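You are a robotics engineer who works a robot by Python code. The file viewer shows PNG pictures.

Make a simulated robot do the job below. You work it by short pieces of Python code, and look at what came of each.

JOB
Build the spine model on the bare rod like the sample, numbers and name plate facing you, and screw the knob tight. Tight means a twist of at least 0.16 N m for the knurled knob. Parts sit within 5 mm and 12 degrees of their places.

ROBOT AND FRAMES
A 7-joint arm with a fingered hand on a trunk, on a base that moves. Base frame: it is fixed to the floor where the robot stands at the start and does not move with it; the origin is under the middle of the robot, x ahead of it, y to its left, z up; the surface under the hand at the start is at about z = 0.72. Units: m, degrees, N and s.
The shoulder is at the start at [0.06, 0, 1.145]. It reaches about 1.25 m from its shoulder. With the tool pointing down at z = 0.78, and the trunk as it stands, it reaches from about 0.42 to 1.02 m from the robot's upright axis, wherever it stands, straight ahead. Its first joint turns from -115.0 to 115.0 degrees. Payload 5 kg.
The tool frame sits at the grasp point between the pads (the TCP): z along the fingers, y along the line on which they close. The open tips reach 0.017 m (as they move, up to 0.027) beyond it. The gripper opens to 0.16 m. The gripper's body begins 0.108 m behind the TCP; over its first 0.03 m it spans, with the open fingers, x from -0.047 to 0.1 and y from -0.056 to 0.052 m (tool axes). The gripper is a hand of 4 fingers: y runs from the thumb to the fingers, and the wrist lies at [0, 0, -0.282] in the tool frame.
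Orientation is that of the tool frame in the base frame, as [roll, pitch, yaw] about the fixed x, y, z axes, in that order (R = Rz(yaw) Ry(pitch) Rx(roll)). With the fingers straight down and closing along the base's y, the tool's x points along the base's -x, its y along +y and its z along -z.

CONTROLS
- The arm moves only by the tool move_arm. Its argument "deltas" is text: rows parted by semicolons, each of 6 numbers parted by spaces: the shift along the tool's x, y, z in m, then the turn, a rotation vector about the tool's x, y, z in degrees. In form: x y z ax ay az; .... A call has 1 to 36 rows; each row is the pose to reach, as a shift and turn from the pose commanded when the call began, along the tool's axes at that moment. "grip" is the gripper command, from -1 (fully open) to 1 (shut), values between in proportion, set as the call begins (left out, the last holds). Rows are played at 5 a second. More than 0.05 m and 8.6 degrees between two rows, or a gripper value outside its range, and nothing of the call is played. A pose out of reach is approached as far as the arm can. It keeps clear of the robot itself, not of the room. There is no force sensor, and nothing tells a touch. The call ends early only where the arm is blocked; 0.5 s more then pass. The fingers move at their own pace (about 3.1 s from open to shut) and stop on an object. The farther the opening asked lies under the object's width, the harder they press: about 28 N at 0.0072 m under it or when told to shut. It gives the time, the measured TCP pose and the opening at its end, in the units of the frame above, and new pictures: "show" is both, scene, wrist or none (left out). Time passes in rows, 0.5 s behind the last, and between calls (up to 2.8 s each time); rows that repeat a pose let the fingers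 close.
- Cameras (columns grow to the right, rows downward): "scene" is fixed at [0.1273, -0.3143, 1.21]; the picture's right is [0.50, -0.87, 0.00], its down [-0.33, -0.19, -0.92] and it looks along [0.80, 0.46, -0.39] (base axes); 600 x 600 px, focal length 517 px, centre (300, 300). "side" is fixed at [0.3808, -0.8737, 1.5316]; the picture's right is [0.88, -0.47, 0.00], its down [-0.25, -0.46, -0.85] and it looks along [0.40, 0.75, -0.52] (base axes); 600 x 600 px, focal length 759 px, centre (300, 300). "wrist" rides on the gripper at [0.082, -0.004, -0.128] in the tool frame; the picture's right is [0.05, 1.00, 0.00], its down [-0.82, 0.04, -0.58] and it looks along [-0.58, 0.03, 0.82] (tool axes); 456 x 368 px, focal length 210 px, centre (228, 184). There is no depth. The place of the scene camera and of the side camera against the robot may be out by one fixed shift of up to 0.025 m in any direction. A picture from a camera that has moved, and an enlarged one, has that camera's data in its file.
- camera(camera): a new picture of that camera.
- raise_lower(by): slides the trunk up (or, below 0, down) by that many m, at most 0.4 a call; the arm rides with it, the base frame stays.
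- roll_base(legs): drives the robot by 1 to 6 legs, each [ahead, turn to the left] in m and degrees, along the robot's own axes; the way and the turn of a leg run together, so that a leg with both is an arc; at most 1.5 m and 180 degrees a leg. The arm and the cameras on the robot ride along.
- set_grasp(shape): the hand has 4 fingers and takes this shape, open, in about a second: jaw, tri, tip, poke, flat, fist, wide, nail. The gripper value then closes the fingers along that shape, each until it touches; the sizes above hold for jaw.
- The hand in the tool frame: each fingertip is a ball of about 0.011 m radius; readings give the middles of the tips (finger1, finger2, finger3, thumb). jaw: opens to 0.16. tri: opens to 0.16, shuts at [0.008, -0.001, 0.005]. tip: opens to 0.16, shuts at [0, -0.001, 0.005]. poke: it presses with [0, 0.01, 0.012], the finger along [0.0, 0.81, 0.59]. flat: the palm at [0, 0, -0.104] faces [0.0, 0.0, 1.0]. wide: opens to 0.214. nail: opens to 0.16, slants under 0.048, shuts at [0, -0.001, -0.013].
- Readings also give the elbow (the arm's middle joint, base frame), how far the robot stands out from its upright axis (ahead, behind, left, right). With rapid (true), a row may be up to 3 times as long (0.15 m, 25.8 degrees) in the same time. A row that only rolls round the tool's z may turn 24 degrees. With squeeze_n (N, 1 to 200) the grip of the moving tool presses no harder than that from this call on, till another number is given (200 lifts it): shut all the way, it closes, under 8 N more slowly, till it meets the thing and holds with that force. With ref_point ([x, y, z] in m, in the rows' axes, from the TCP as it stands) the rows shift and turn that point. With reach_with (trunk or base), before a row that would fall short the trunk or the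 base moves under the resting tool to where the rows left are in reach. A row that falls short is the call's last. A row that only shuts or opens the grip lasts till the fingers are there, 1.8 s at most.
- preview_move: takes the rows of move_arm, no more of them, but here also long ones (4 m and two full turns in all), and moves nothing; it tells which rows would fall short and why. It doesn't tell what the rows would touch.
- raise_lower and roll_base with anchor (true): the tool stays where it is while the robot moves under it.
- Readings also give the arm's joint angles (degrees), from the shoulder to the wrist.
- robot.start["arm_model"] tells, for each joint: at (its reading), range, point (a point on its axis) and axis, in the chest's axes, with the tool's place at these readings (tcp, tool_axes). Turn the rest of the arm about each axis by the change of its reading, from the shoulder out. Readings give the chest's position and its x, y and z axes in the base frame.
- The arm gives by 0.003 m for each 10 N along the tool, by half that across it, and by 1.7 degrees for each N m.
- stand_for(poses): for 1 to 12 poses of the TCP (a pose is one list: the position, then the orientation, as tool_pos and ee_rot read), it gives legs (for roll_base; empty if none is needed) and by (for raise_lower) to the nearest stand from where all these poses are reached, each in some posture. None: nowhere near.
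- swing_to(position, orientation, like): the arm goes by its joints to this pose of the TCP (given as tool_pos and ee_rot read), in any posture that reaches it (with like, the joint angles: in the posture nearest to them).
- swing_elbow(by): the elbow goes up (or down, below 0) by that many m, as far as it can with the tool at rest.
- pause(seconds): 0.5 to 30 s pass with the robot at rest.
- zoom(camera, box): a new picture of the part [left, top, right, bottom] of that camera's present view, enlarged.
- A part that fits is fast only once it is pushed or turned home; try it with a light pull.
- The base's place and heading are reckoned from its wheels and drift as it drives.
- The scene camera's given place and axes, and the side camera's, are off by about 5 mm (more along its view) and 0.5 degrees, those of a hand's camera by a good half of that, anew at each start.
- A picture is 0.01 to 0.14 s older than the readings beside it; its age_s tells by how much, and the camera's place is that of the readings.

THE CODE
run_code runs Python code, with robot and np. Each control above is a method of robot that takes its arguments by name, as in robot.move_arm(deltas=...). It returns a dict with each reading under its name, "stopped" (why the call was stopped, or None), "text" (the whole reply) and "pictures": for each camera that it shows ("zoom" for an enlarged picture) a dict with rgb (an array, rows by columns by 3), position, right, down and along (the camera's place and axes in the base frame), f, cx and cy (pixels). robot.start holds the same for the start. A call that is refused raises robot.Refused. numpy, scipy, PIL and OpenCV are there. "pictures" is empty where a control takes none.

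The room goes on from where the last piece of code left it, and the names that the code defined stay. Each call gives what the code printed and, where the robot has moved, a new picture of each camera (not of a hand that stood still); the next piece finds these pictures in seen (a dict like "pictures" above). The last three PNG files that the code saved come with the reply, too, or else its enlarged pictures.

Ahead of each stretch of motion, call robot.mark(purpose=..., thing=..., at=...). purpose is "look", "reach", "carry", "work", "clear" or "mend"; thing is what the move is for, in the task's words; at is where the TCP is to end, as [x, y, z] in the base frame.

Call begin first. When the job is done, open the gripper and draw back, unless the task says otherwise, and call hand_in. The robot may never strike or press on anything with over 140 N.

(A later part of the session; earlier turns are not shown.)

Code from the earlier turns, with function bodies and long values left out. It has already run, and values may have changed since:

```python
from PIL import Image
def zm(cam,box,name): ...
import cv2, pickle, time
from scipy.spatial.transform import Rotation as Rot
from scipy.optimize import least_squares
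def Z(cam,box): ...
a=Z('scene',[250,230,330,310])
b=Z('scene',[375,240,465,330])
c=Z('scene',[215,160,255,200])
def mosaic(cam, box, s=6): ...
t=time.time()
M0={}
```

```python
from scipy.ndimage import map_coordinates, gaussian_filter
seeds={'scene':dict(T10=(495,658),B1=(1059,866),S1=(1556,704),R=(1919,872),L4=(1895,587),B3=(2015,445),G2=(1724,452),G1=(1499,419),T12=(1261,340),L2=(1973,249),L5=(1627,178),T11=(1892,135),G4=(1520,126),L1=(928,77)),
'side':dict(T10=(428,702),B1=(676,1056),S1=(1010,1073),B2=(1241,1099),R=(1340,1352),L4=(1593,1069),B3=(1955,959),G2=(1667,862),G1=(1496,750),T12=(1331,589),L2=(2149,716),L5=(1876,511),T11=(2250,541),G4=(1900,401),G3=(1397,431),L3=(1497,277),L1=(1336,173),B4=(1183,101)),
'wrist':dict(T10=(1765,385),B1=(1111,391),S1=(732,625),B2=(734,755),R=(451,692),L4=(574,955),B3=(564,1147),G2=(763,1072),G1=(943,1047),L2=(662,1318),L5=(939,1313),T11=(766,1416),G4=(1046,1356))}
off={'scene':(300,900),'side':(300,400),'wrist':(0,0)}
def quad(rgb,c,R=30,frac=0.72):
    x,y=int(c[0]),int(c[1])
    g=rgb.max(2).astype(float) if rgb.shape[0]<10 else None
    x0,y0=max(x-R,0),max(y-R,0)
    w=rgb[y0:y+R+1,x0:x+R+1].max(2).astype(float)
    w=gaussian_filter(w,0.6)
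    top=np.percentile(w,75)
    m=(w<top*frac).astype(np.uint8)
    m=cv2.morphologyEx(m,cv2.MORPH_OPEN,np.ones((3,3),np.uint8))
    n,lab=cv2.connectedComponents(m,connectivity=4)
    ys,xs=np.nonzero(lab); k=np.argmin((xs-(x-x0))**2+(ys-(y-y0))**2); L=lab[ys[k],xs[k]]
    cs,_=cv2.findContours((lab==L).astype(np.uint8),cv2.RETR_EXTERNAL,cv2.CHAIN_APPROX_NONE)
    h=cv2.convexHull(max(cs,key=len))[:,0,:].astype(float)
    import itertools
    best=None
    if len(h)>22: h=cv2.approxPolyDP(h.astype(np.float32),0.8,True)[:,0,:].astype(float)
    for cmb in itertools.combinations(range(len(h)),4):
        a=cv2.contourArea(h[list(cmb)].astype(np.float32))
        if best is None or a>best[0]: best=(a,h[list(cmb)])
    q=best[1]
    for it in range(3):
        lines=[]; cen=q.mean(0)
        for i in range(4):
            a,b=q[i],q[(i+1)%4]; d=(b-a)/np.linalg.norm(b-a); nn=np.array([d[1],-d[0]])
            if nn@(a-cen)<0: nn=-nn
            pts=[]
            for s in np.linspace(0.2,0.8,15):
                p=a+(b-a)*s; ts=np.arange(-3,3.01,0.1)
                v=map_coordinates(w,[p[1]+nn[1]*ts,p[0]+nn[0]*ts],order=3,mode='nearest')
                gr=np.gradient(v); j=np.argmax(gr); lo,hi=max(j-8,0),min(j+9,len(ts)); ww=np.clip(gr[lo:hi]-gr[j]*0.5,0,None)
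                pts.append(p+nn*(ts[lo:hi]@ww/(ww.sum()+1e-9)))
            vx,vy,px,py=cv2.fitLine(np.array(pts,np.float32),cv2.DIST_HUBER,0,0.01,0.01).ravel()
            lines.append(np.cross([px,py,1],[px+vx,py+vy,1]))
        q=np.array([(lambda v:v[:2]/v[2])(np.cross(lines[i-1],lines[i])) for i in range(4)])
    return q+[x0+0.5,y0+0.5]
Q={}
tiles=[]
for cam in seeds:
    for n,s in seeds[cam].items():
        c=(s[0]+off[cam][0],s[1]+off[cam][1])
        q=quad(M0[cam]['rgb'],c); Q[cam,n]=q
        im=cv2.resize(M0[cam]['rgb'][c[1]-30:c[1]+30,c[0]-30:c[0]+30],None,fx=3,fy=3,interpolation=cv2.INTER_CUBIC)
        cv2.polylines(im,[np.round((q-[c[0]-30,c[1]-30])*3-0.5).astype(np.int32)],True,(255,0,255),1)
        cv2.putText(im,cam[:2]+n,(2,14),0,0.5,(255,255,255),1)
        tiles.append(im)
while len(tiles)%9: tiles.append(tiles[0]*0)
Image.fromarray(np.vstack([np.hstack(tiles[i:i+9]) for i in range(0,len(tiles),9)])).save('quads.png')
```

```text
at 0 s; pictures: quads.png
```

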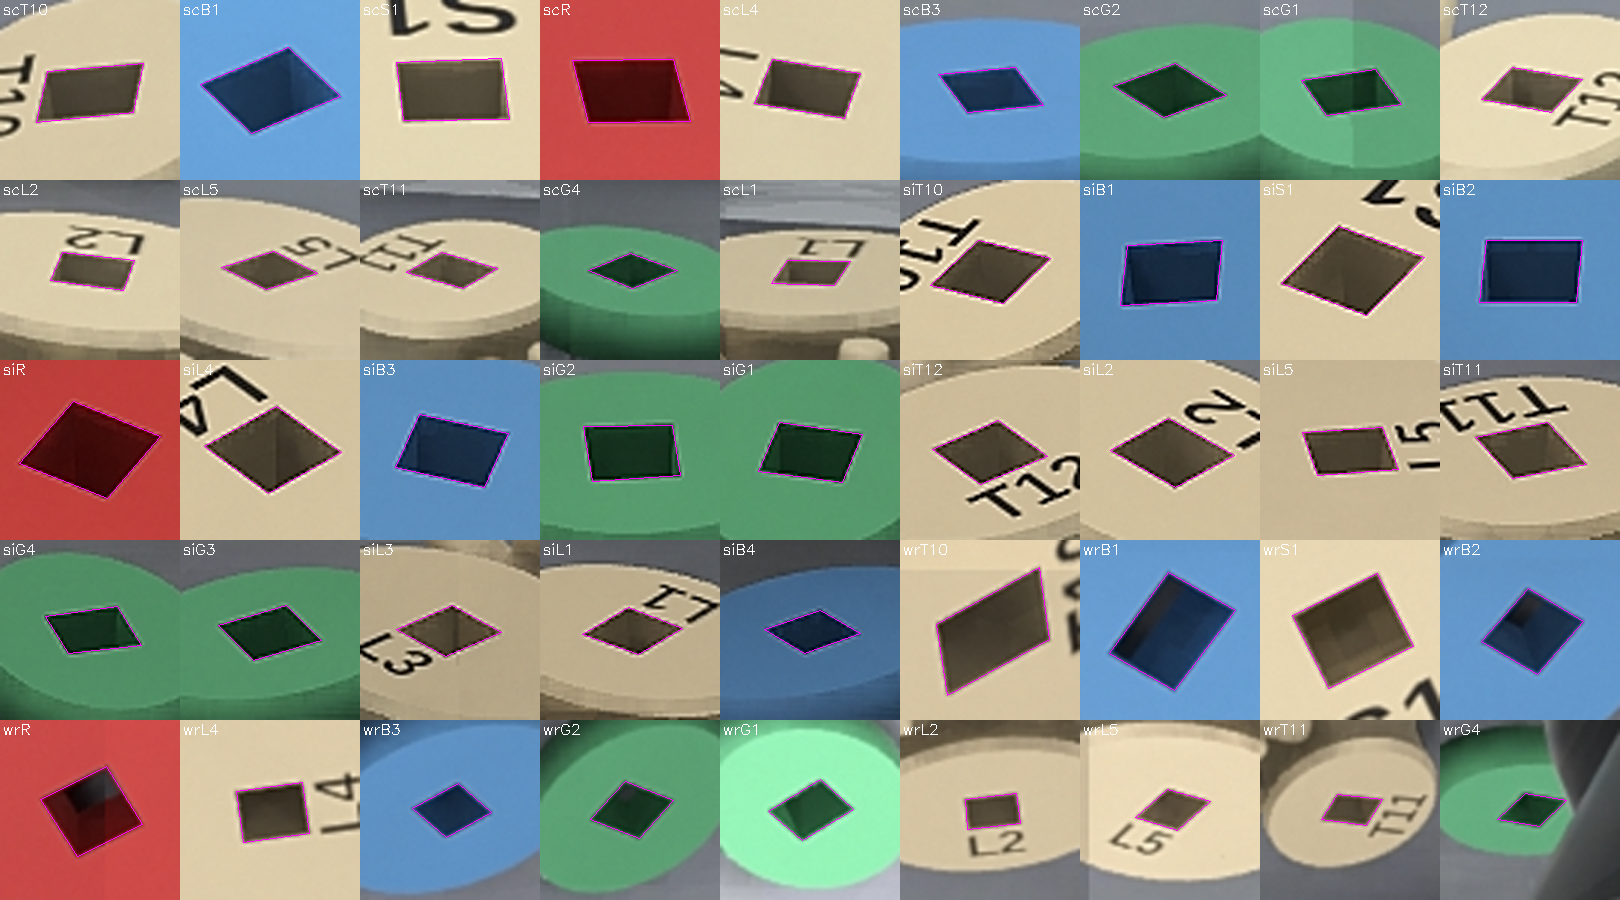

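View /workdir/runs/start0/quads.png

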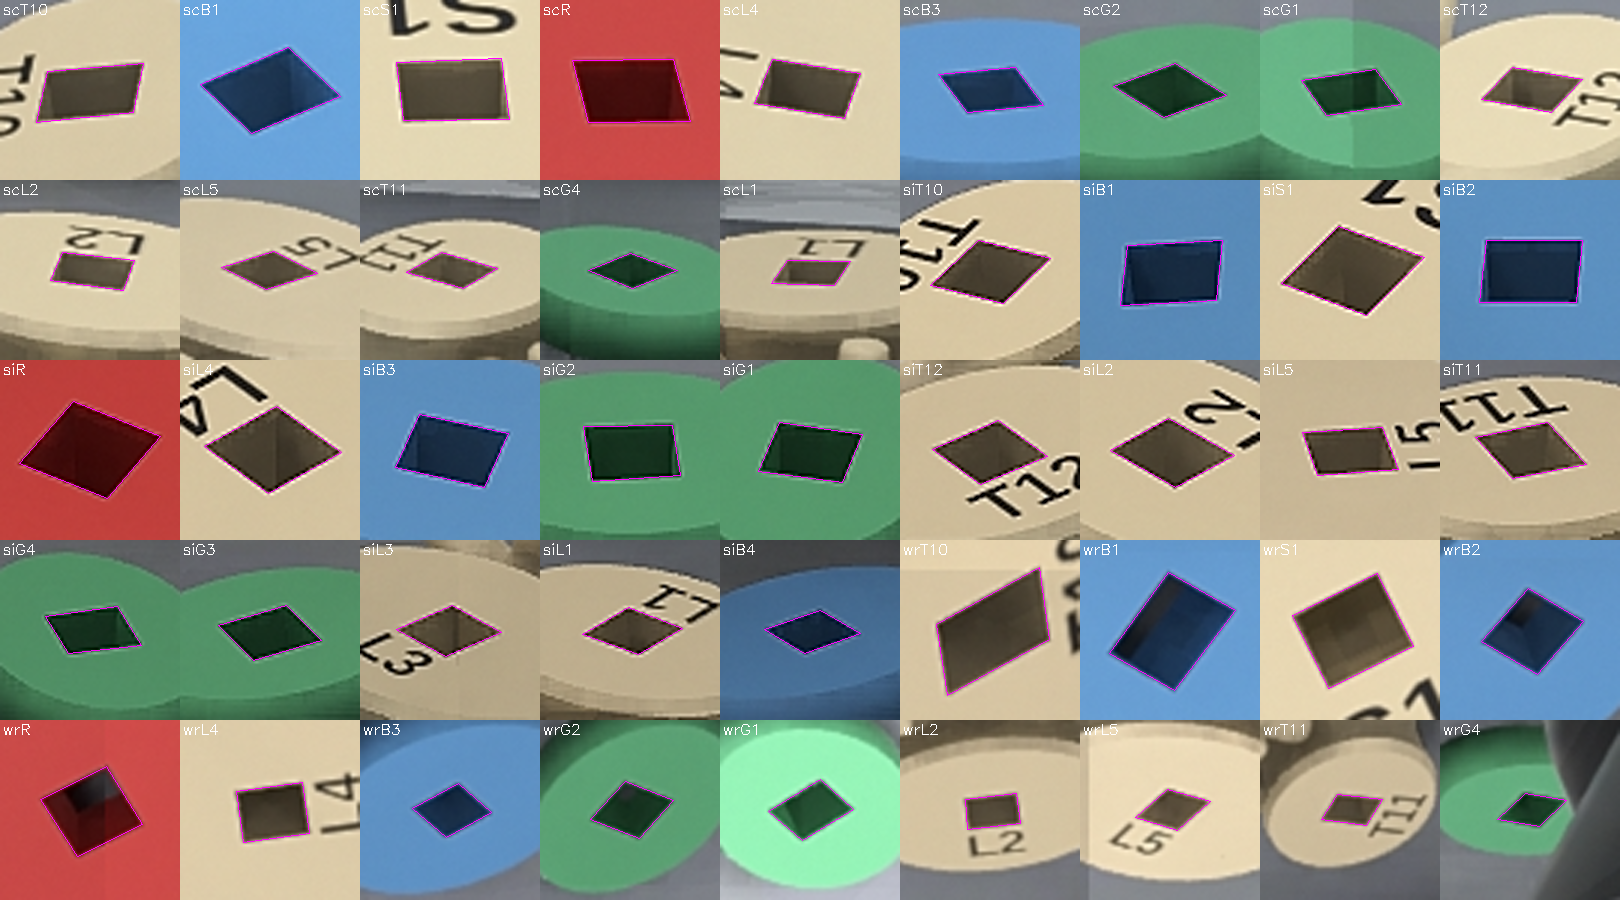

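```python
def eul(e): return Rot.from_euler('xyz',e,degrees=True).as_matrix()
def camR(p):
    R=np.stack([p['right'],p['down'],p['along']],1).astype(float)
    u,s,vt=np.linalg.svd(R); return u@vt
def rv(v): return Rot.from_rotvec(v).as_matrix()
CAL={'scene':np.zeros(6),'side':np.zeros(6),'wrist':np.zeros(6)}   # shift (camera axes), rot (camera axes)
def cam_of(p,name,cal=None):
    c=(cal or CAL)[name]; R=camR(p)
    return np.array(p['position'])+R@c[:3], R@rv(c[3:])
def proj(p,name,X,cal=None):
    C,R=cam_of(p,name,cal); v=(np.atleast_2d(X)-C)@R
    return np.stack([p['cx']+p['f']*v[:,0]/v[:,2],p['cy']+p['f']*v[:,1]/v[:,2]],1)
def ray(p,name,uv,cal=None):
    C,R=cam_of(p,name,cal); uv=np.atleast_2d(uv).astype(float)
    d=np.stack([(uv[:,0]-p['cx'])/p['f'],(uv[:,1]-p['cy'])/p['f'],np.ones(len(uv))],1)@R.T
    return C,d/np.linalg.norm(d,axis=1)[:,None]
def onz(p,name,uv,z,cal=None):
    C,d=ray(p,name,uv,cal); return C+d*((z-C[2])/d[:,2])[:,None]
def tri(obs):
    A=np.zeros((3,3));b=np.zeros(3)
    for p,name,uv in obs:
        C,d=ray(p,name,uv); P=np.eye(3)-np.outer(d[0],d[0]); A+=P;b+=P@C
    X=np.linalg.solve(A,b)
    return X,[np.linalg.norm(np.cross(X-ray(p,n,uv)[0],ray(p,n,uv)[1][0])) for p,n,uv in obs]
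names=list(seeds['side'])
for n in names:
    obs=[(M0[c],c,Q[c,n].mean(0)) for c in seeds if (c,n) in Q]
    if len(obs)>1:
        X,r=tri(obs[:2]); 
        print(n,X,np.array(r), tri(obs)[0],np.array(tri(obs)[1]))
```

```text
T10 [0.6406 0.3118 0.7236] [0.0026 0.0026] [0.6368 0.3099 0.7273] [0.0016 0.0053 0.0055]
B1 [0.6533 0.1211 0.7142] [0.0021 0.0021] [0.6511 0.1214 0.7151] [0.0024 0.0033 0.0038]
S1 [0.7084 0.0031 0.7718] [0.0018 0.0018] [0.7084 0.0038 0.7713] [0.0019 0.0019 0.001 ]
B2 [0.7866 0.0305 0.7103] [0.0006 0.0006] [0.7866 0.0305 0.7103] [0.0006 0.0006]
R [ 0.7642 -0.0749  0.7137] [0.0018 0.0018] [ 0.7631 -0.0766  0.7154] [0.0024 0.0016 0.0011]
L4 [ 0.8692 -0.022   0.7289] [0.0019 0.0019] [ 0.8698 -0.0223  0.7295] [0.0017 0.0025 0.0018]
B3 [ 0.9954 -0.012   0.7135] [0.0021 0.0021] [ 0.9959 -0.0126  0.7149] [0.0018 0.0031 0.0028]
G2 [0.9471 0.0713 0.7108] [0.0022 0.0022] [0.9487 0.0723 0.7106] [0.0015 0.003  0.0017]
G1 [0.9291 0.1466 0.711 ] [0.0023 0.0023] [0.9311 0.149  0.7099] [0.0018 0.0032 0.0016]
T12 [0.9149 0.233  0.7254] [0.0025 0.0025] [0.9149 0.233  0.7254] [0.0025 0.0025]
L2 [1.1044 0.0473 0.7267] [0.0022 0.0022] [1.1053 0.0472 0.7281] [0.0014 0.0036 0.0033]
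L5 [1.0907 0.1834 0.7302] [0.0025 0.0025] [1.0928 0.1854 0.73  ] [0.0012 0.0039 0.0027]
T11 [1.1947 0.118  0.7237] [0.0024 0.0024] [1.1958 0.1184 0.7249] [0.0013 0.0039 0.0032]
G4 [1.1541 0.2659 0.711 ] [0.0028 0.0028] [1.1563 0.2684 0.7106] [0.0016 0.0041 0.0025]
L1 [1.0428 0.4851 0.7269] [0.0032 0.0032] [1.0428 0.4851 0.7269] [0.0032 0.0032]
at 0 s; pictures: none, as the robot has not moved
```

```python
S0=robot.start
def TR(s): return np.array(s['tool_pos']),eul(s['ee_rot'])
def tips(s):
    p,R=TR(s); return p+np.array(s['fingertips'])@R.T
tiles=[]
for cam in ['scene','side','wrist']:
    uv=proj(M0[cam],cam,tips(S0)); print(cam,uv)
    for i,c in enumerate(uv):
        c=c.astype(int); R_=160
        im=np.zeros((2*R_,2*R_,3),np.uint8)
        src=cv2.copyMakeBorder(M0[cam]['rgb'],R_+900,R_+900,R_+900,R_+900,cv2.BORDER_CONSTANT)
        im=src[c[1]+900:c[1]+900+2*R_,c[0]+900:c[0]+900+2*R_].copy()
        C,_=cam_of(M0[cam],cam); rad=M0[cam]['f']*0.011/np.linalg.norm(tips(S0)[i]-C)
        cv2.circle(im,(R_,R_),int(rad),(255,0,255),1)
        tiles.append(im)
Image.fromarray(np.vstack([np.hstack(tiles[i:i+4]) for i in range(0,12,4)])).save('a.png')
```

```text
scene [[1595.1144  935.9399]
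 [1680.0836  894.6505]
 [1750.9022  850.035 ]
 [2544.2021 1053.3467]]
side [[ 821.8722  853.3232]
 [ 950.421   825.645 ]
 [1071.6913  790.9623]
 [1251.5756 1227.4672]]
wrist [[1264.9241  581.4783]
 [1154.1019  802.7471]
 [1082.3934  983.7371]
 [-317.7408  753.122 ]]
at 0 s; pictures: a.png
```

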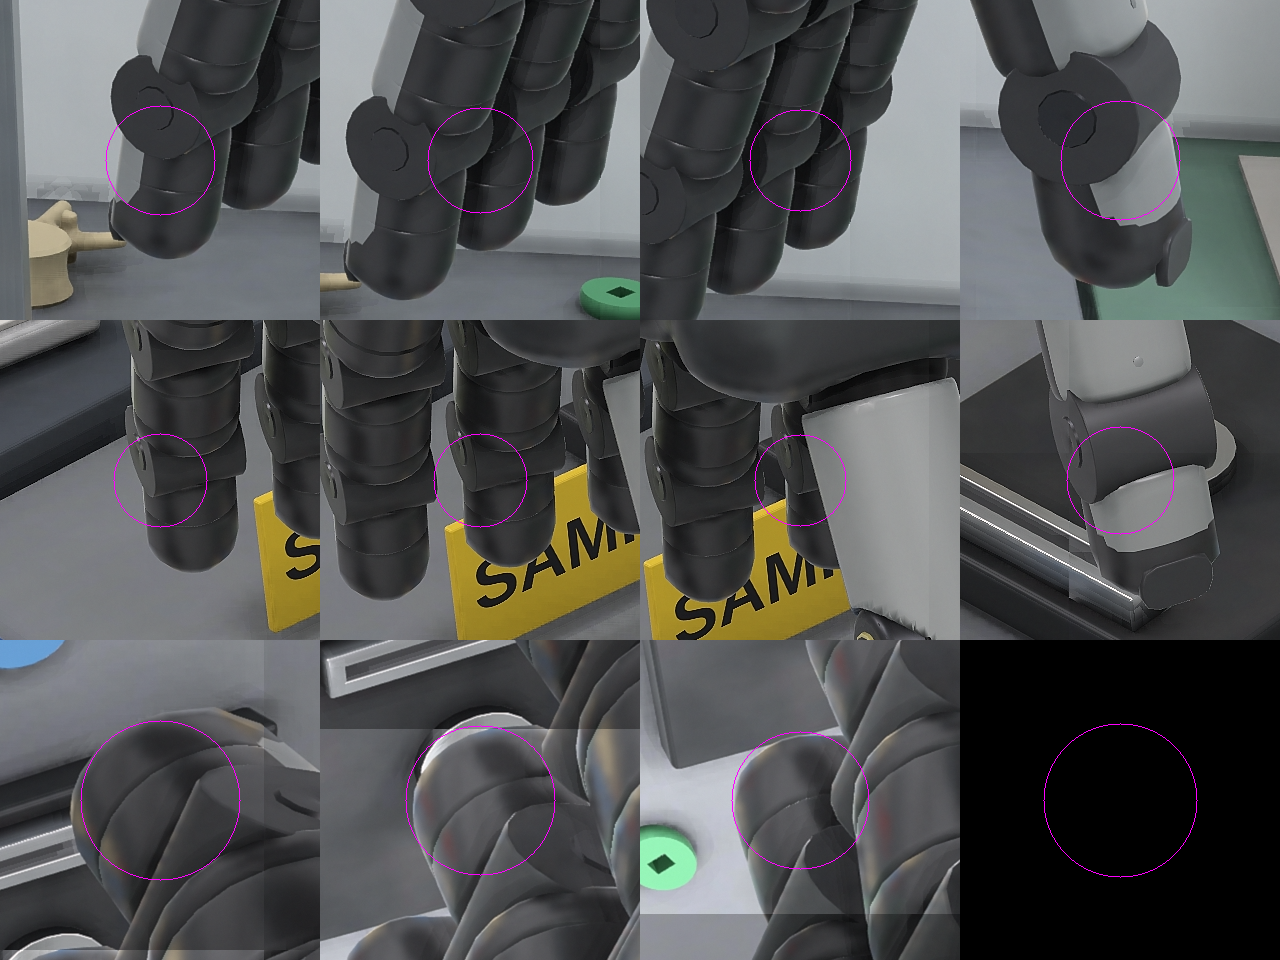

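```python
VIEWS=[]  # (pic meta, camname, part, quad)
def meta(p): return {k:v for k,v in p.items() if k!='rgb'}
for (c,n),q in Q.items():
    if (c,n)!=('wrist','G4'): VIEWS.append((meta(M0[c]),c,n,q))
def sq(x,y,z,a,s):
    k=a+np.pi/4+np.arange(4)*np.pi/2
    return np.stack([x+s/np.sqrt(2)*np.cos(k),y+s/np.sqrt(2)*np.sin(k),np.full(4,z)],1)
hgrp=lambda n: 'B' if n[0] in 'BR' else ('G' if n[0]=='G' else n)
z0=dict(B=0.73,G=0.728,S1=0.787,T10=0.74,T11=0.74,T12=0.742,L1=0.743,L2=0.744,L3=0.745,L4=0.746,L5=0.747)
grp=list(z0)
TIPOBS=[]
T0=tips(S0)
for cam,i,d in [('scene',0,(7,46)),('scene',1,(5,40)),('scene',2,(4,38)),('side',0,(31,46)),('side',1,(29,42)),('wrist',0,(-5,3)),('wrist',1,(4,4)),('wrist',2,(0,2))]:
    TIPOBS.append((meta(M0[cam]),cam,T0[i],proj(M0[cam],cam,T0[i],{k:np.zeros(6) for k in CAL})[0]+d))
P0={}
for n in names:
    X=onz(M0['side'],'side',Q['side',n],z0[hgrp(n)]-0.016); c=X.mean(0); d=X[0]-c
    P0[n]=[c[0],c[1],np.arctan2(d[1],d[0])-np.pi/4]
def unpack(x):
    cal={'scene':x[0:6],'side':x[6:12],'wrist':x[12:18]}
    sh=x[18:21]; s=x[21]; zz=dict(zip(grp,x[22:22+len(grp)])); k=22+len(grp)
    pp={n:x[k+3*i:k+3*i+3] for i,n in enumerate(names)}
    return cal,sh,s,zz,pp
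def match(a,b):
    D=np.linalg.norm((a-a.mean(0))[:,None]-(b-b.mean(0))[None],axis=2); return b[D.argmin(1)]
def res(x):
    cal,sh,s,zz,pp=unpack(x); r=[]
    for p,c,n,q in VIEWS:
        uv=proj(p,c,sq(pp[n][0],pp[n][1],zz[hgrp(n)],pp[n][2],s),cal)
        r.append((uv-match(uv,q)).ravel()/0.5)
    for p,c,X,uv in TIPOBS:
        r.append((proj(p,c,X,cal)[0]-uv)/6)
    for c in ['scene','side']:
        r.append((camR(M0[c])@cal[c][:3]-sh)/0.005); r.append(cal[c][3:]/np.radians(0.5))
    r.append(sh/0.015); r.append(cal['wrist'][:3]/0.003); r.append(cal['wrist'][3:]/np.radians(0.3))
    return np.concatenate(r)
x0=np.r_[np.zeros(21),0.009,[z0[g] for g in grp],np.concatenate([P0[n] for n in names])]
sol=least_squares(res,x0,x_scale=0.001)
XB=sol.x
cal,sh,hs,ZZ,PP=unpack(XB); CAL.update({k:v.copy() for k,v in cal.items()})
print(np.sqrt(np.mean(sol.fun**2)),cal,sh,hs,ZZ)
cov=np.linalg.inv(sol.jac.T@sol.jac); print(np.sqrt(np.diag(cov))[:36])
for n in names: print(n,PP[n][:2],np.degrees(PP[n][2])%90)
print(sol.fun[len(VIEWS)*8:len(VIEWS)*8+16]*6)
```

```text
0.35925312616583993 {'scene': array([-0.0043, -0.011 , -0.0077, -0.0034,  0.0032, -0.004 ]), 'side': array([-0.0028, -0.0114, -0.0042, -0.0005, -0.0031,  0.0002]), 'wrist': array([-0.0011, -0.0015,  0.0005, -0.0035,  0.0042,  0.006 ])} [-0.0028  0.0027  0.0118] 0.00876162099766494 {'B': np.float64(0.7298192960205889), 'G': np.float64(0.7267944072962649), 'S1': np.float64(0.7868130860332113), 'T10': np.float64(0.7388131212670427), 'T11': np.float64(0.7398221350395966), 'T12': np.float64(0.7407872070193342), 'L1': np.float64(0.7416920642533565), 'L2': np.float64(0.742829091910408), 'L3': np.float64(0.749411623611006), 'L4': np.float64(0.7448114336521662), 'L5': np.float64(0.7457938283702004)}
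[0.0022 0.0007 0.0047 0.0007 0.0033 0.0015 0.0037 0.0011 0.0078 0.0008 0.0031 0.002  0.0009 0.0005 0.0013 0.001  0.0023 0.003  0.0048 0.0056 0.0044 0.0001
 0.0024 0.0024 0.002  0.0024 0.0024 0.0024 0.0024 0.0023 0.0147 0.0023 0.0023 0.0013 0.0028 0.0082]
T10 [0.6328 0.3069] 40.27193355228625
B1 [0.6456 0.1177] 67.09822872711192
S1 [0.7011 0.0012] 33.060019167379785
B2 [0.777  0.0261] 60.79438952908985
R [ 0.7561 -0.077 ] 31.856027644582277
L4 [ 0.8601 -0.0244] 12.327491349261868
B3 [ 0.9849 -0.0149] 41.881789299522815
G2 [0.9371 0.0679] 65.3867194832756
G1 [0.9191 0.1426] 48.337582423722715
T12 [0.9051 0.2285] 10.066373383936984
L2 [1.0927 0.0437] 12.727029680362492
L5 [1.0791 0.1789] 68.75231145249283
T11 [1.1819 0.1137] 81.3176460255926
G4 [1.1415 0.2603] 75.72668545202134
G3 [0.978  0.3251] 0.38856443965199444
L3 [1.0402 0.3687] 13.063985755642317
L1 [1.0315 0.4782] 25.033304834500342
B4 [1.015  0.5794] 10.897750663694818
[ 7.2367 -1.1642  7.5256  3.5712  7.1129  4.3941 -0.2108  1.8534  0.9373  5.4003  9.349   0.413  -0.0697 -1.001   3.7506  0.4254]
at 0 s; pictures: none, as the robot has not moved
```

```python
def crop(p,box,s=2,grid=20,name='a.png'):
    l,t,r,b=box
    im=cv2.resize(p['rgb'][t:b,l:r],None,fx=s,fy=s,interpolation=cv2.INTER_CUBIC)
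    if grid:
        for x in range((l//grid+1)*grid,r,grid):
            cv2.line(im,((x-l)*s,0),((x-l)*s,8),(255,255,0),1)
            if (x//grid)%2==0: cv2.putText(im,str(x),((x-l)*s-15,20),0,0.4,(255,255,0),1)
        for y in range((t//grid+1)*grid,b,grid):
            cv2.line(im,(0,(y-t)*s),(8,(y-t)*s),(255,255,0),1)
            if (y//grid)%2==0: cv2.putText(im,str(y),(10,(y-t)*s+4),0,0.4,(255,255,0),1)
    if name: Image.fromarray(im).save(name)
    return im
a=crop(M0['scene'],[1360,210,1480,370],5,name=None); b=crop(M0['side'],[1160,50,1280,210],5,name=None); c=crop(M0['scene'],[1390,1370,1550,1530],5,name=None)
Image.fromarray(np.hstack([a,b,c])).save('a.png')
crop(M0['scene'],[1130,1330,1770,1700],3,name='b.png');
```

```text
at 0 s; pictures: a.png, b.png
```

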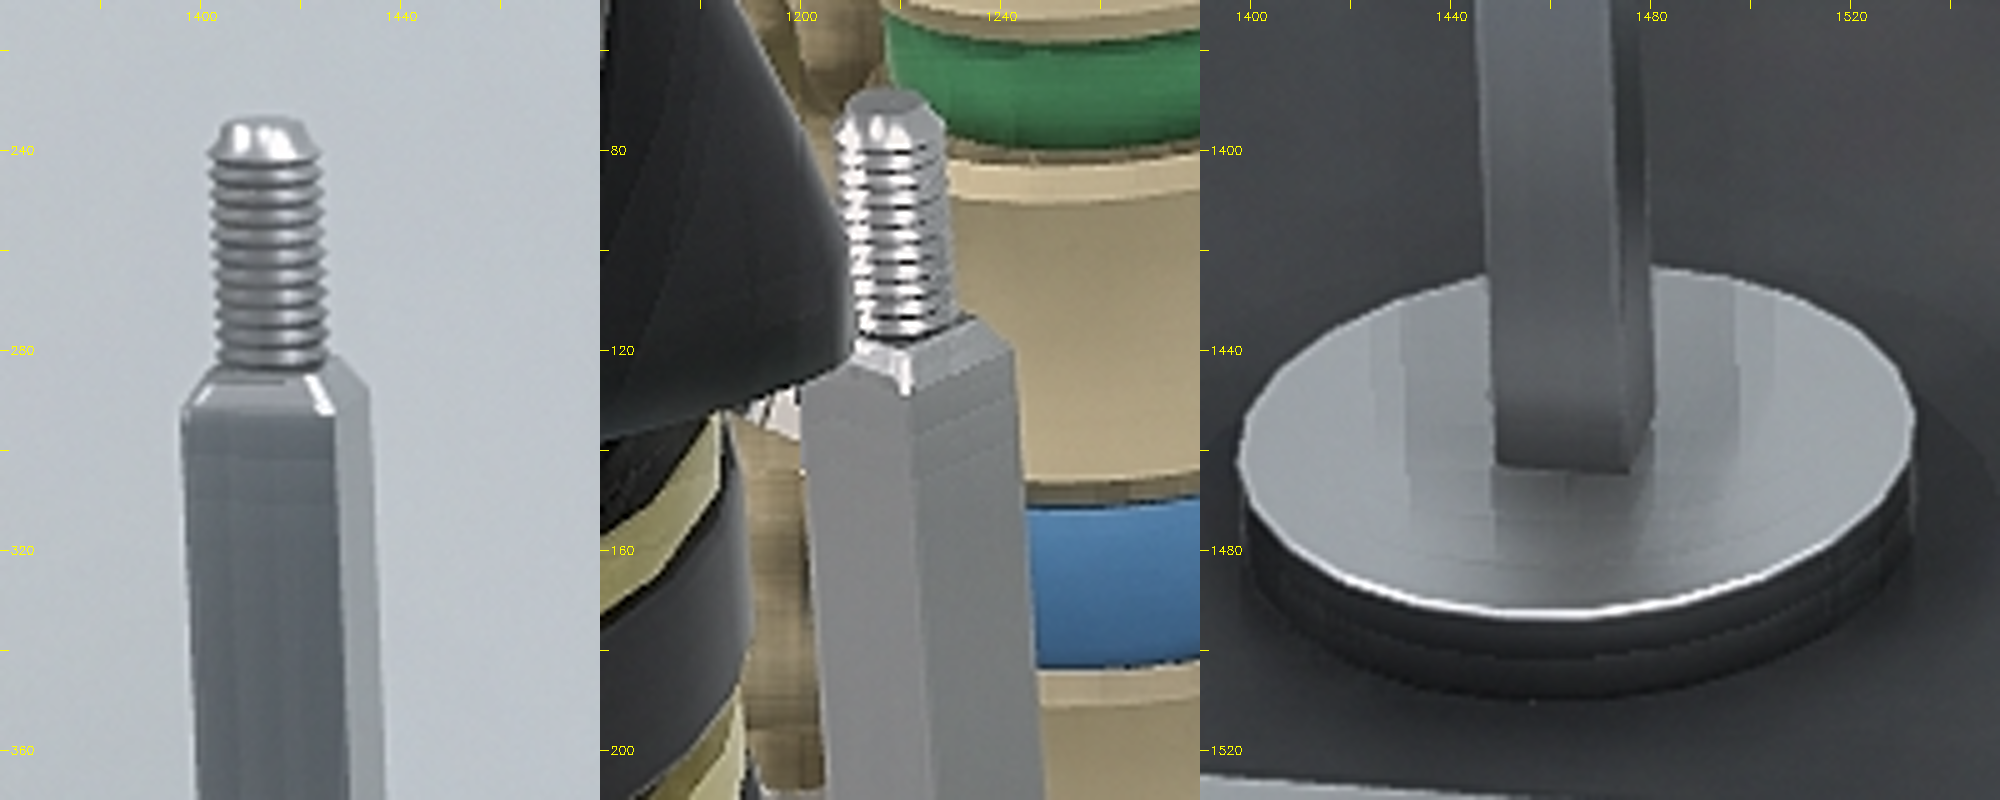

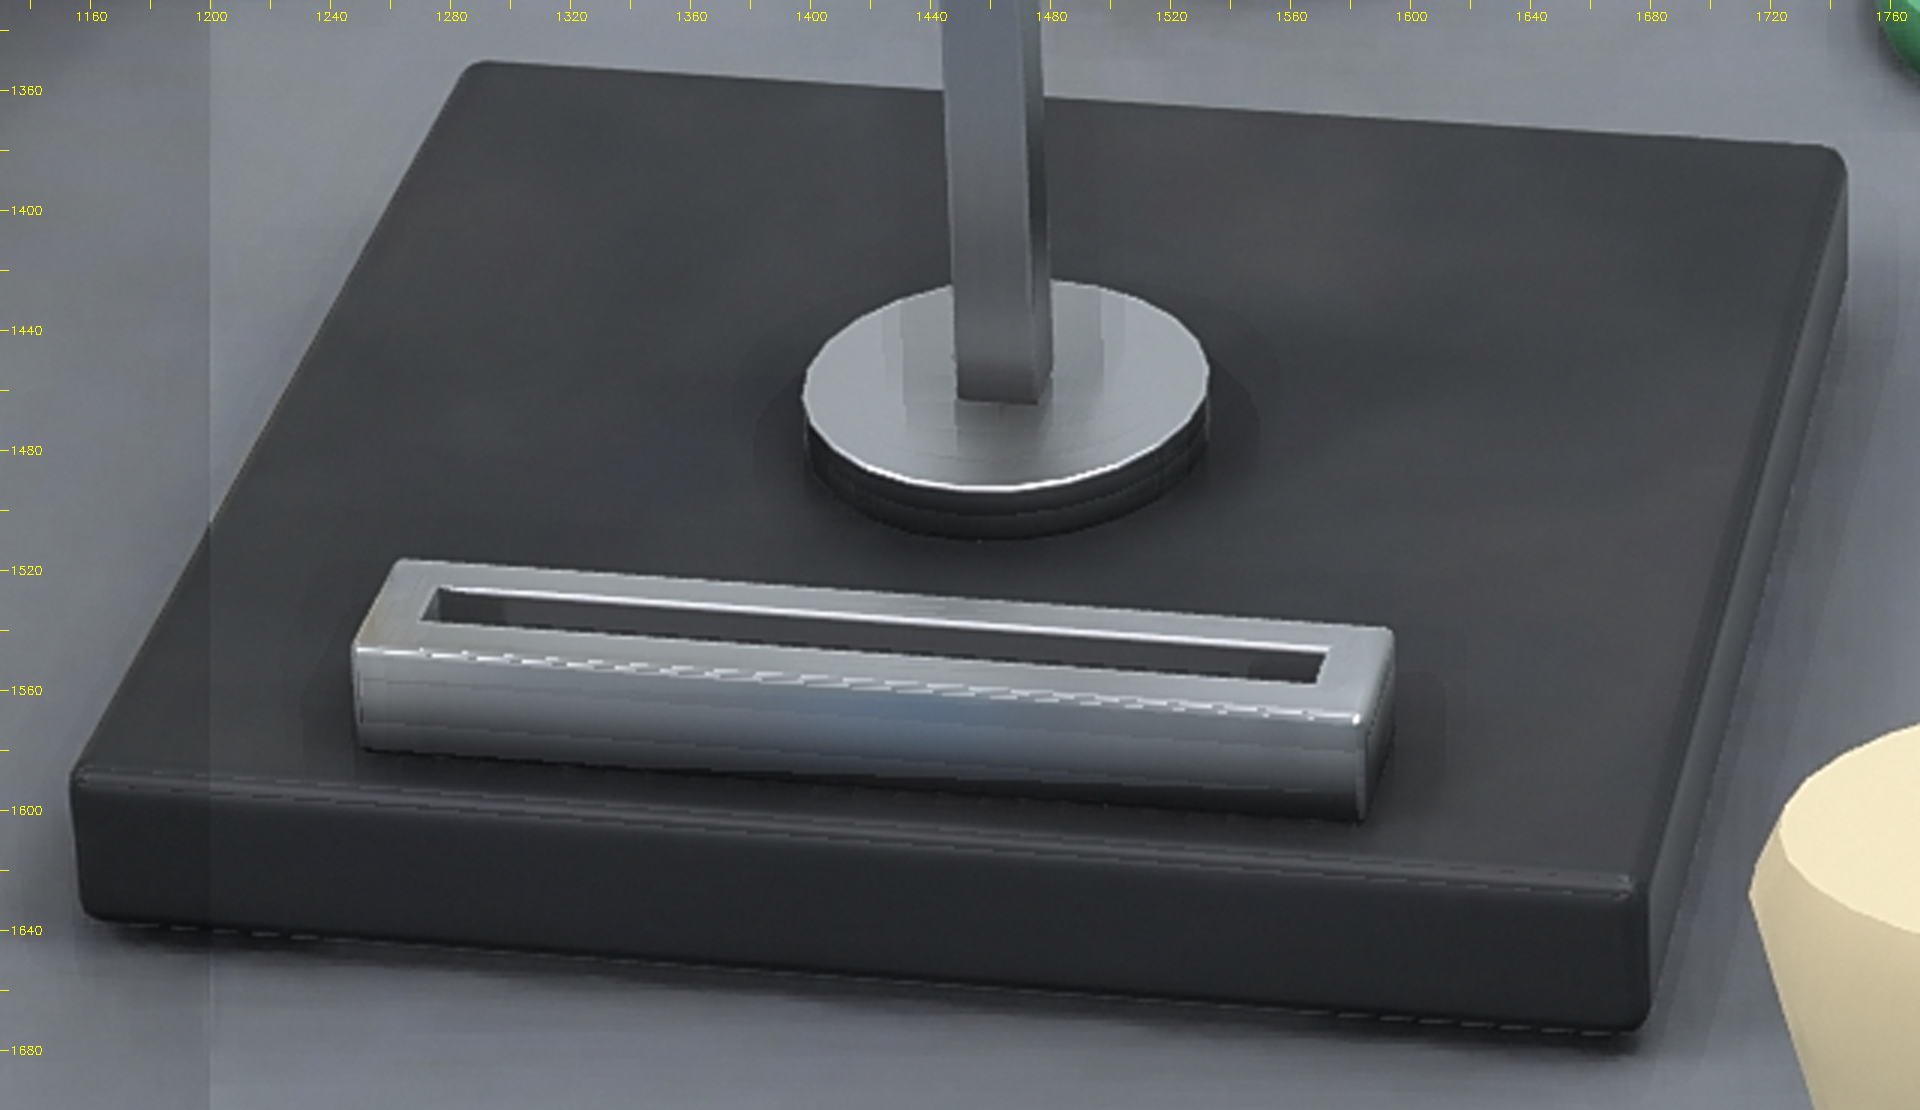

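```python
sc,si,wr=M0['scene'],M0['side'],M0['wrist']
tip,r=tri([(sc,'scene',(1412.6,234.6)),(si,'side',(1217,70.4))]); print('tip',tip,r)
print('shoulder corner',tri([(sc,'scene',(1427,293)),(si,'side',(1222,129))]))
# collar centre
C,d=ray(sc,'scene',(1465,1457.5)); 
t=np.linalg.lstsq(d[0,:2][:,None],tip[:2]-C[:2],rcond=None)[0][0]; col=C+t*d[0]; print('collar',col)
print('rod foot',onz(sc,'scene',[(1449,1463),(1475.6,1464.6),(1481,1452)],col[2]))
print('collar r',onz(sc,'scene',[(1397.5,1461),(1533,1454)],col[2])-col)
# slot corner
print('slot corner',tri([(sc,'scene',(1569,1558)),(wr,'wrist',(1019,669))]))
print('slot corner',tri([(sc,'scene',(1270,1537)),(si,'side',(300+755,400+818))]))
for z in (0.744,):
    s=onz(sc,'scene',[(1270,1537),(1569,1558),(1573,1547),(1276,1526)],z); print(s,np.linalg.norm(s-np.roll(s,1,0),axis=1),np.degrees(np.arctan2(*(s[0]-s[1])[[1,0]])))
s=onz(sc,'scene',[(1153,1587),(1680,1625),(1746,1379),(1286,1350)],0.734); print(s,np.linalg.norm(s-np.roll(s,1,0),axis=1),np.degrees(np.arctan2(*(s[0]-s[1])[[1,0]])))
print('knob',tri([(sc,'scene',(892,1741)),(si,'side',(662,1297)),(wr,'wrist',(1573,197))]))
def ortho(p,name,z,xr=(0.5,1.3),yr=(-0.2,0.7),res=0.0005):
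    xs=np.arange(xr[1],xr[0],-res); ys=np.arange(yr[1],yr[0],-res)
    X,Y=np.meshgrid(xs,ys,indexing='ij')
    uv=proj(p,name,np.stack([X.ravel(),Y.ravel(),np.full(X.size,z)],1)).reshape(X.shape+(2,)).astype(np.float32)-0.5
    return cv2.remap(p['rgb'],uv[...,0],uv[...,1],cv2.INTER_CUBIC)
im=ortho(si,'side',0.735)
for x in np.arange(0.5,1.31,0.1): cv2.line(im,(0,int((1.3-x)/0.0005)),(1800,int((1.3-x)/0.0005)),(255,255,0),1); cv2.putText(im,'x%.1f'%x,(3,int((1.3-x)/0.0005)-3),0,0.6,(255,255,0),2)
for y in np.arange(-0.2,0.71,0.1): cv2.line(im,(int((0.7-y)/0.0005),0),(int((0.7-y)/0.0005),1600),(255,255,0),1); cv2.putText(im,'y%.1f'%y,(int((0.7-y)/0.0005)+3,20),0,0.6,(255,255,0),2)
Image.fromarray(im).save('a.png')
```

```text
tip [0.7659 0.1693 1.101 ] [np.float64(5.913355749812656e-05), np.float64(5.913355749833969e-05)]
shoulder corner (array([0.7642, 0.1643, 1.0871]), [np.float64(2.891119123056589e-05), np.float64(2.891119123049391e-05)])
collar [0.7659 0.1693 0.7447]
rod foot [[0.761  0.1716 0.7447]
 [0.7642 0.1642 0.7447]
 [0.7709 0.167  0.7447]]
collar r [[-0.0117  0.0161  0.    ]
 [ 0.0119 -0.0163  0.    ]]
slot corner (array([0.7284, 0.107 , 0.7508]), [np.float64(8.606667052172423e-05), np.float64(8.606667052193043e-05)])
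slot corner (array([0.696 , 0.1861, 0.7504]), [np.float64(0.000307347159234196), np.float64(0.00030734715923396165)])
[[0.7033 0.1924 0.744 ]
 [0.7371 0.113  0.744 ]
 [0.7424 0.1152 0.744 ]
 [0.7088 0.1946 0.744 ]] [0.0059 0.0863 0.0057 0.0863] 113.05838349433205
[[0.6783 0.215  0.734 ]
 [0.7373 0.0765 0.734 ]
 [0.8648 0.1311 0.734 ]
 [0.8058 0.2691 0.734 ]] [0.1386 0.1506 0.1387 0.1501] 113.07791352160811
knob (array([0.5874, 0.2244, 0.7352]), [np.float64(0.000153707076993417), np.float64(0.00019811886395853286), np.float64(0.00020976109214315662)])
at 0 s; pictures: a.png
```

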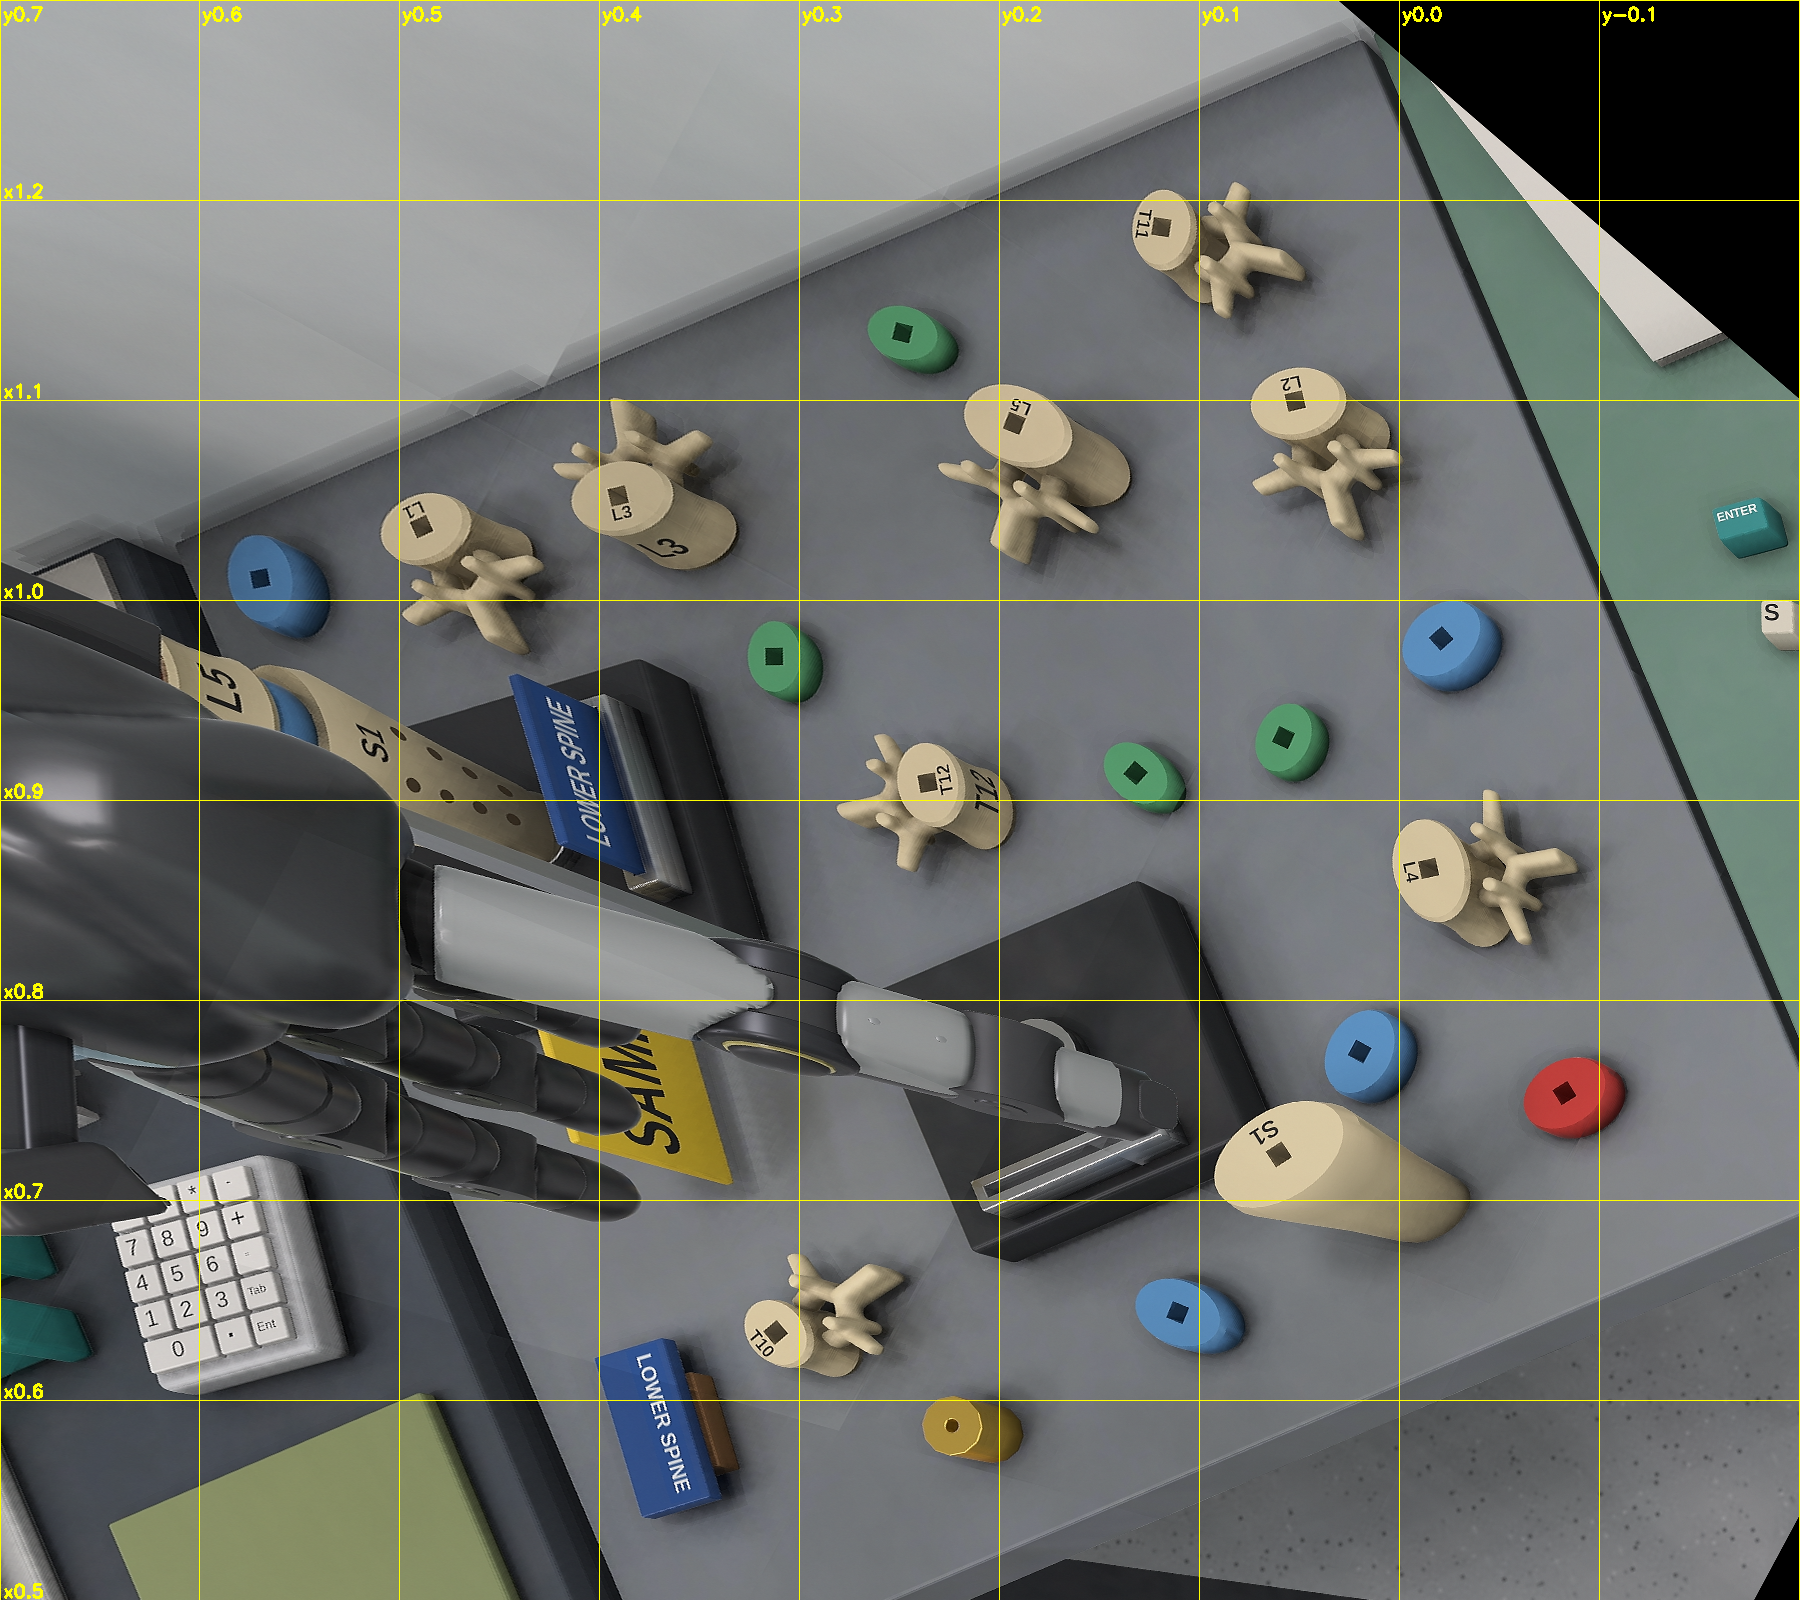

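```python
a=crop(sc,[850,60,1150,360],3,name=None); b=crop(si,[1100,-0+0,1400,300],3,name=None)
Image.fromarray(np.hstack([a,b])).save('a.png')
# orthographic top views of each part at its top height, aligned to its hole
FR=dict(S1=33,L5=-21,L4=102,L3=193,L2=13,L1=25,T12=-80,T11=81,T10=130,B1=157,B2=61,R=32,B3=42,B4=101,G1=138,G2=65,G3=90,G4=166)
ZZ['L3']=ZZ['L2']+0.001
PART={}
def hole_from(p,cam,q,z):
    X=onz(p,cam,q,z); c=X.mean(0); a=np.angle(np.mean(np.exp(4j*np.arctan2(X[:,1]-c[1],X[:,0]-c[0]))))/4-np.pi/4
    return c,np.degrees(a)
tiles=[]
for n in FR:
    z=float(ZZ[hgrp(n)]); c=np.r_[PP[n][:2],z]; a=np.degrees(PP[n][2])
    if n=='L3': c,a=hole_from(si,'side',Q['side',n],z)
    a=FR[n]+((a-FR[n]+45)%90-45)
    PART[n]=dict(c=c,a=a)
    u=np.array([np.cos(np.radians(a)),np.sin(np.radians(a)),0]); v=np.array([-u[1],u[0],0])
    g=(np.arange(400)-199.5)*0.00025
    X=c+g[:,None,None]*u+g[None,:,None]*v
    uv=proj(si,'side',X.reshape(-1,3)).reshape(400,400,2).astype(np.float32)-0.5
    im=cv2.remap(si['rgb'],uv[...,0],uv[...,1],cv2.INTER_CUBIC)[50:350,40:360].copy()
    for k in range(-3,4):
        cv2.line(im,(160+40*k,145),(160+40*k,155),(255,0,255),1); cv2.line(im,(155,150+40*k),(165,150+40*k),(255,0,255),1)
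    cv2.putText(im,n,(3,20),0,0.7,(255,255,255),2); tiles.append(im)
    print(n,c,round(a,1))
Image.fromarray(np.vstack([np.hstack(tiles[i:i+6]) for i in range(0,18,6)])).save('b.png')
```

```text
S1 [0.7011 0.0012 0.7868] 33.1
L5 [1.0791 0.1789 0.7458] -21.2
L4 [ 0.8601 -0.0244  0.7448] 102.3
L3 [1.0449 0.3774 0.7438] 193.1
L2 [1.0927 0.0437 0.7428] 12.7
L1 [1.0315 0.4782 0.7417] 25.0
T12 [0.9051 0.2285 0.7408] -79.9
T11 [1.1819 0.1137 0.7398] 81.3
T10 [0.6328 0.3069 0.7388] 130.3
B1 [0.6456 0.1177 0.7298] 157.1
B2 [0.777  0.0261 0.7298] 60.8
R [ 0.7561 -0.077   0.7298] 31.9
B3 [ 0.9849 -0.0149  0.7298] 41.9
B4 [1.015  0.5794 0.7298] 100.9
G1 [0.9191 0.1426 0.7268] 138.3
G2 [0.9371 0.0679 0.7268] 65.4
G3 [0.978  0.3251 0.7268] 90.4
G4 [1.1415 0.2603 0.7268] 165.7
at 0 s; pictures: a.png, b.png
```

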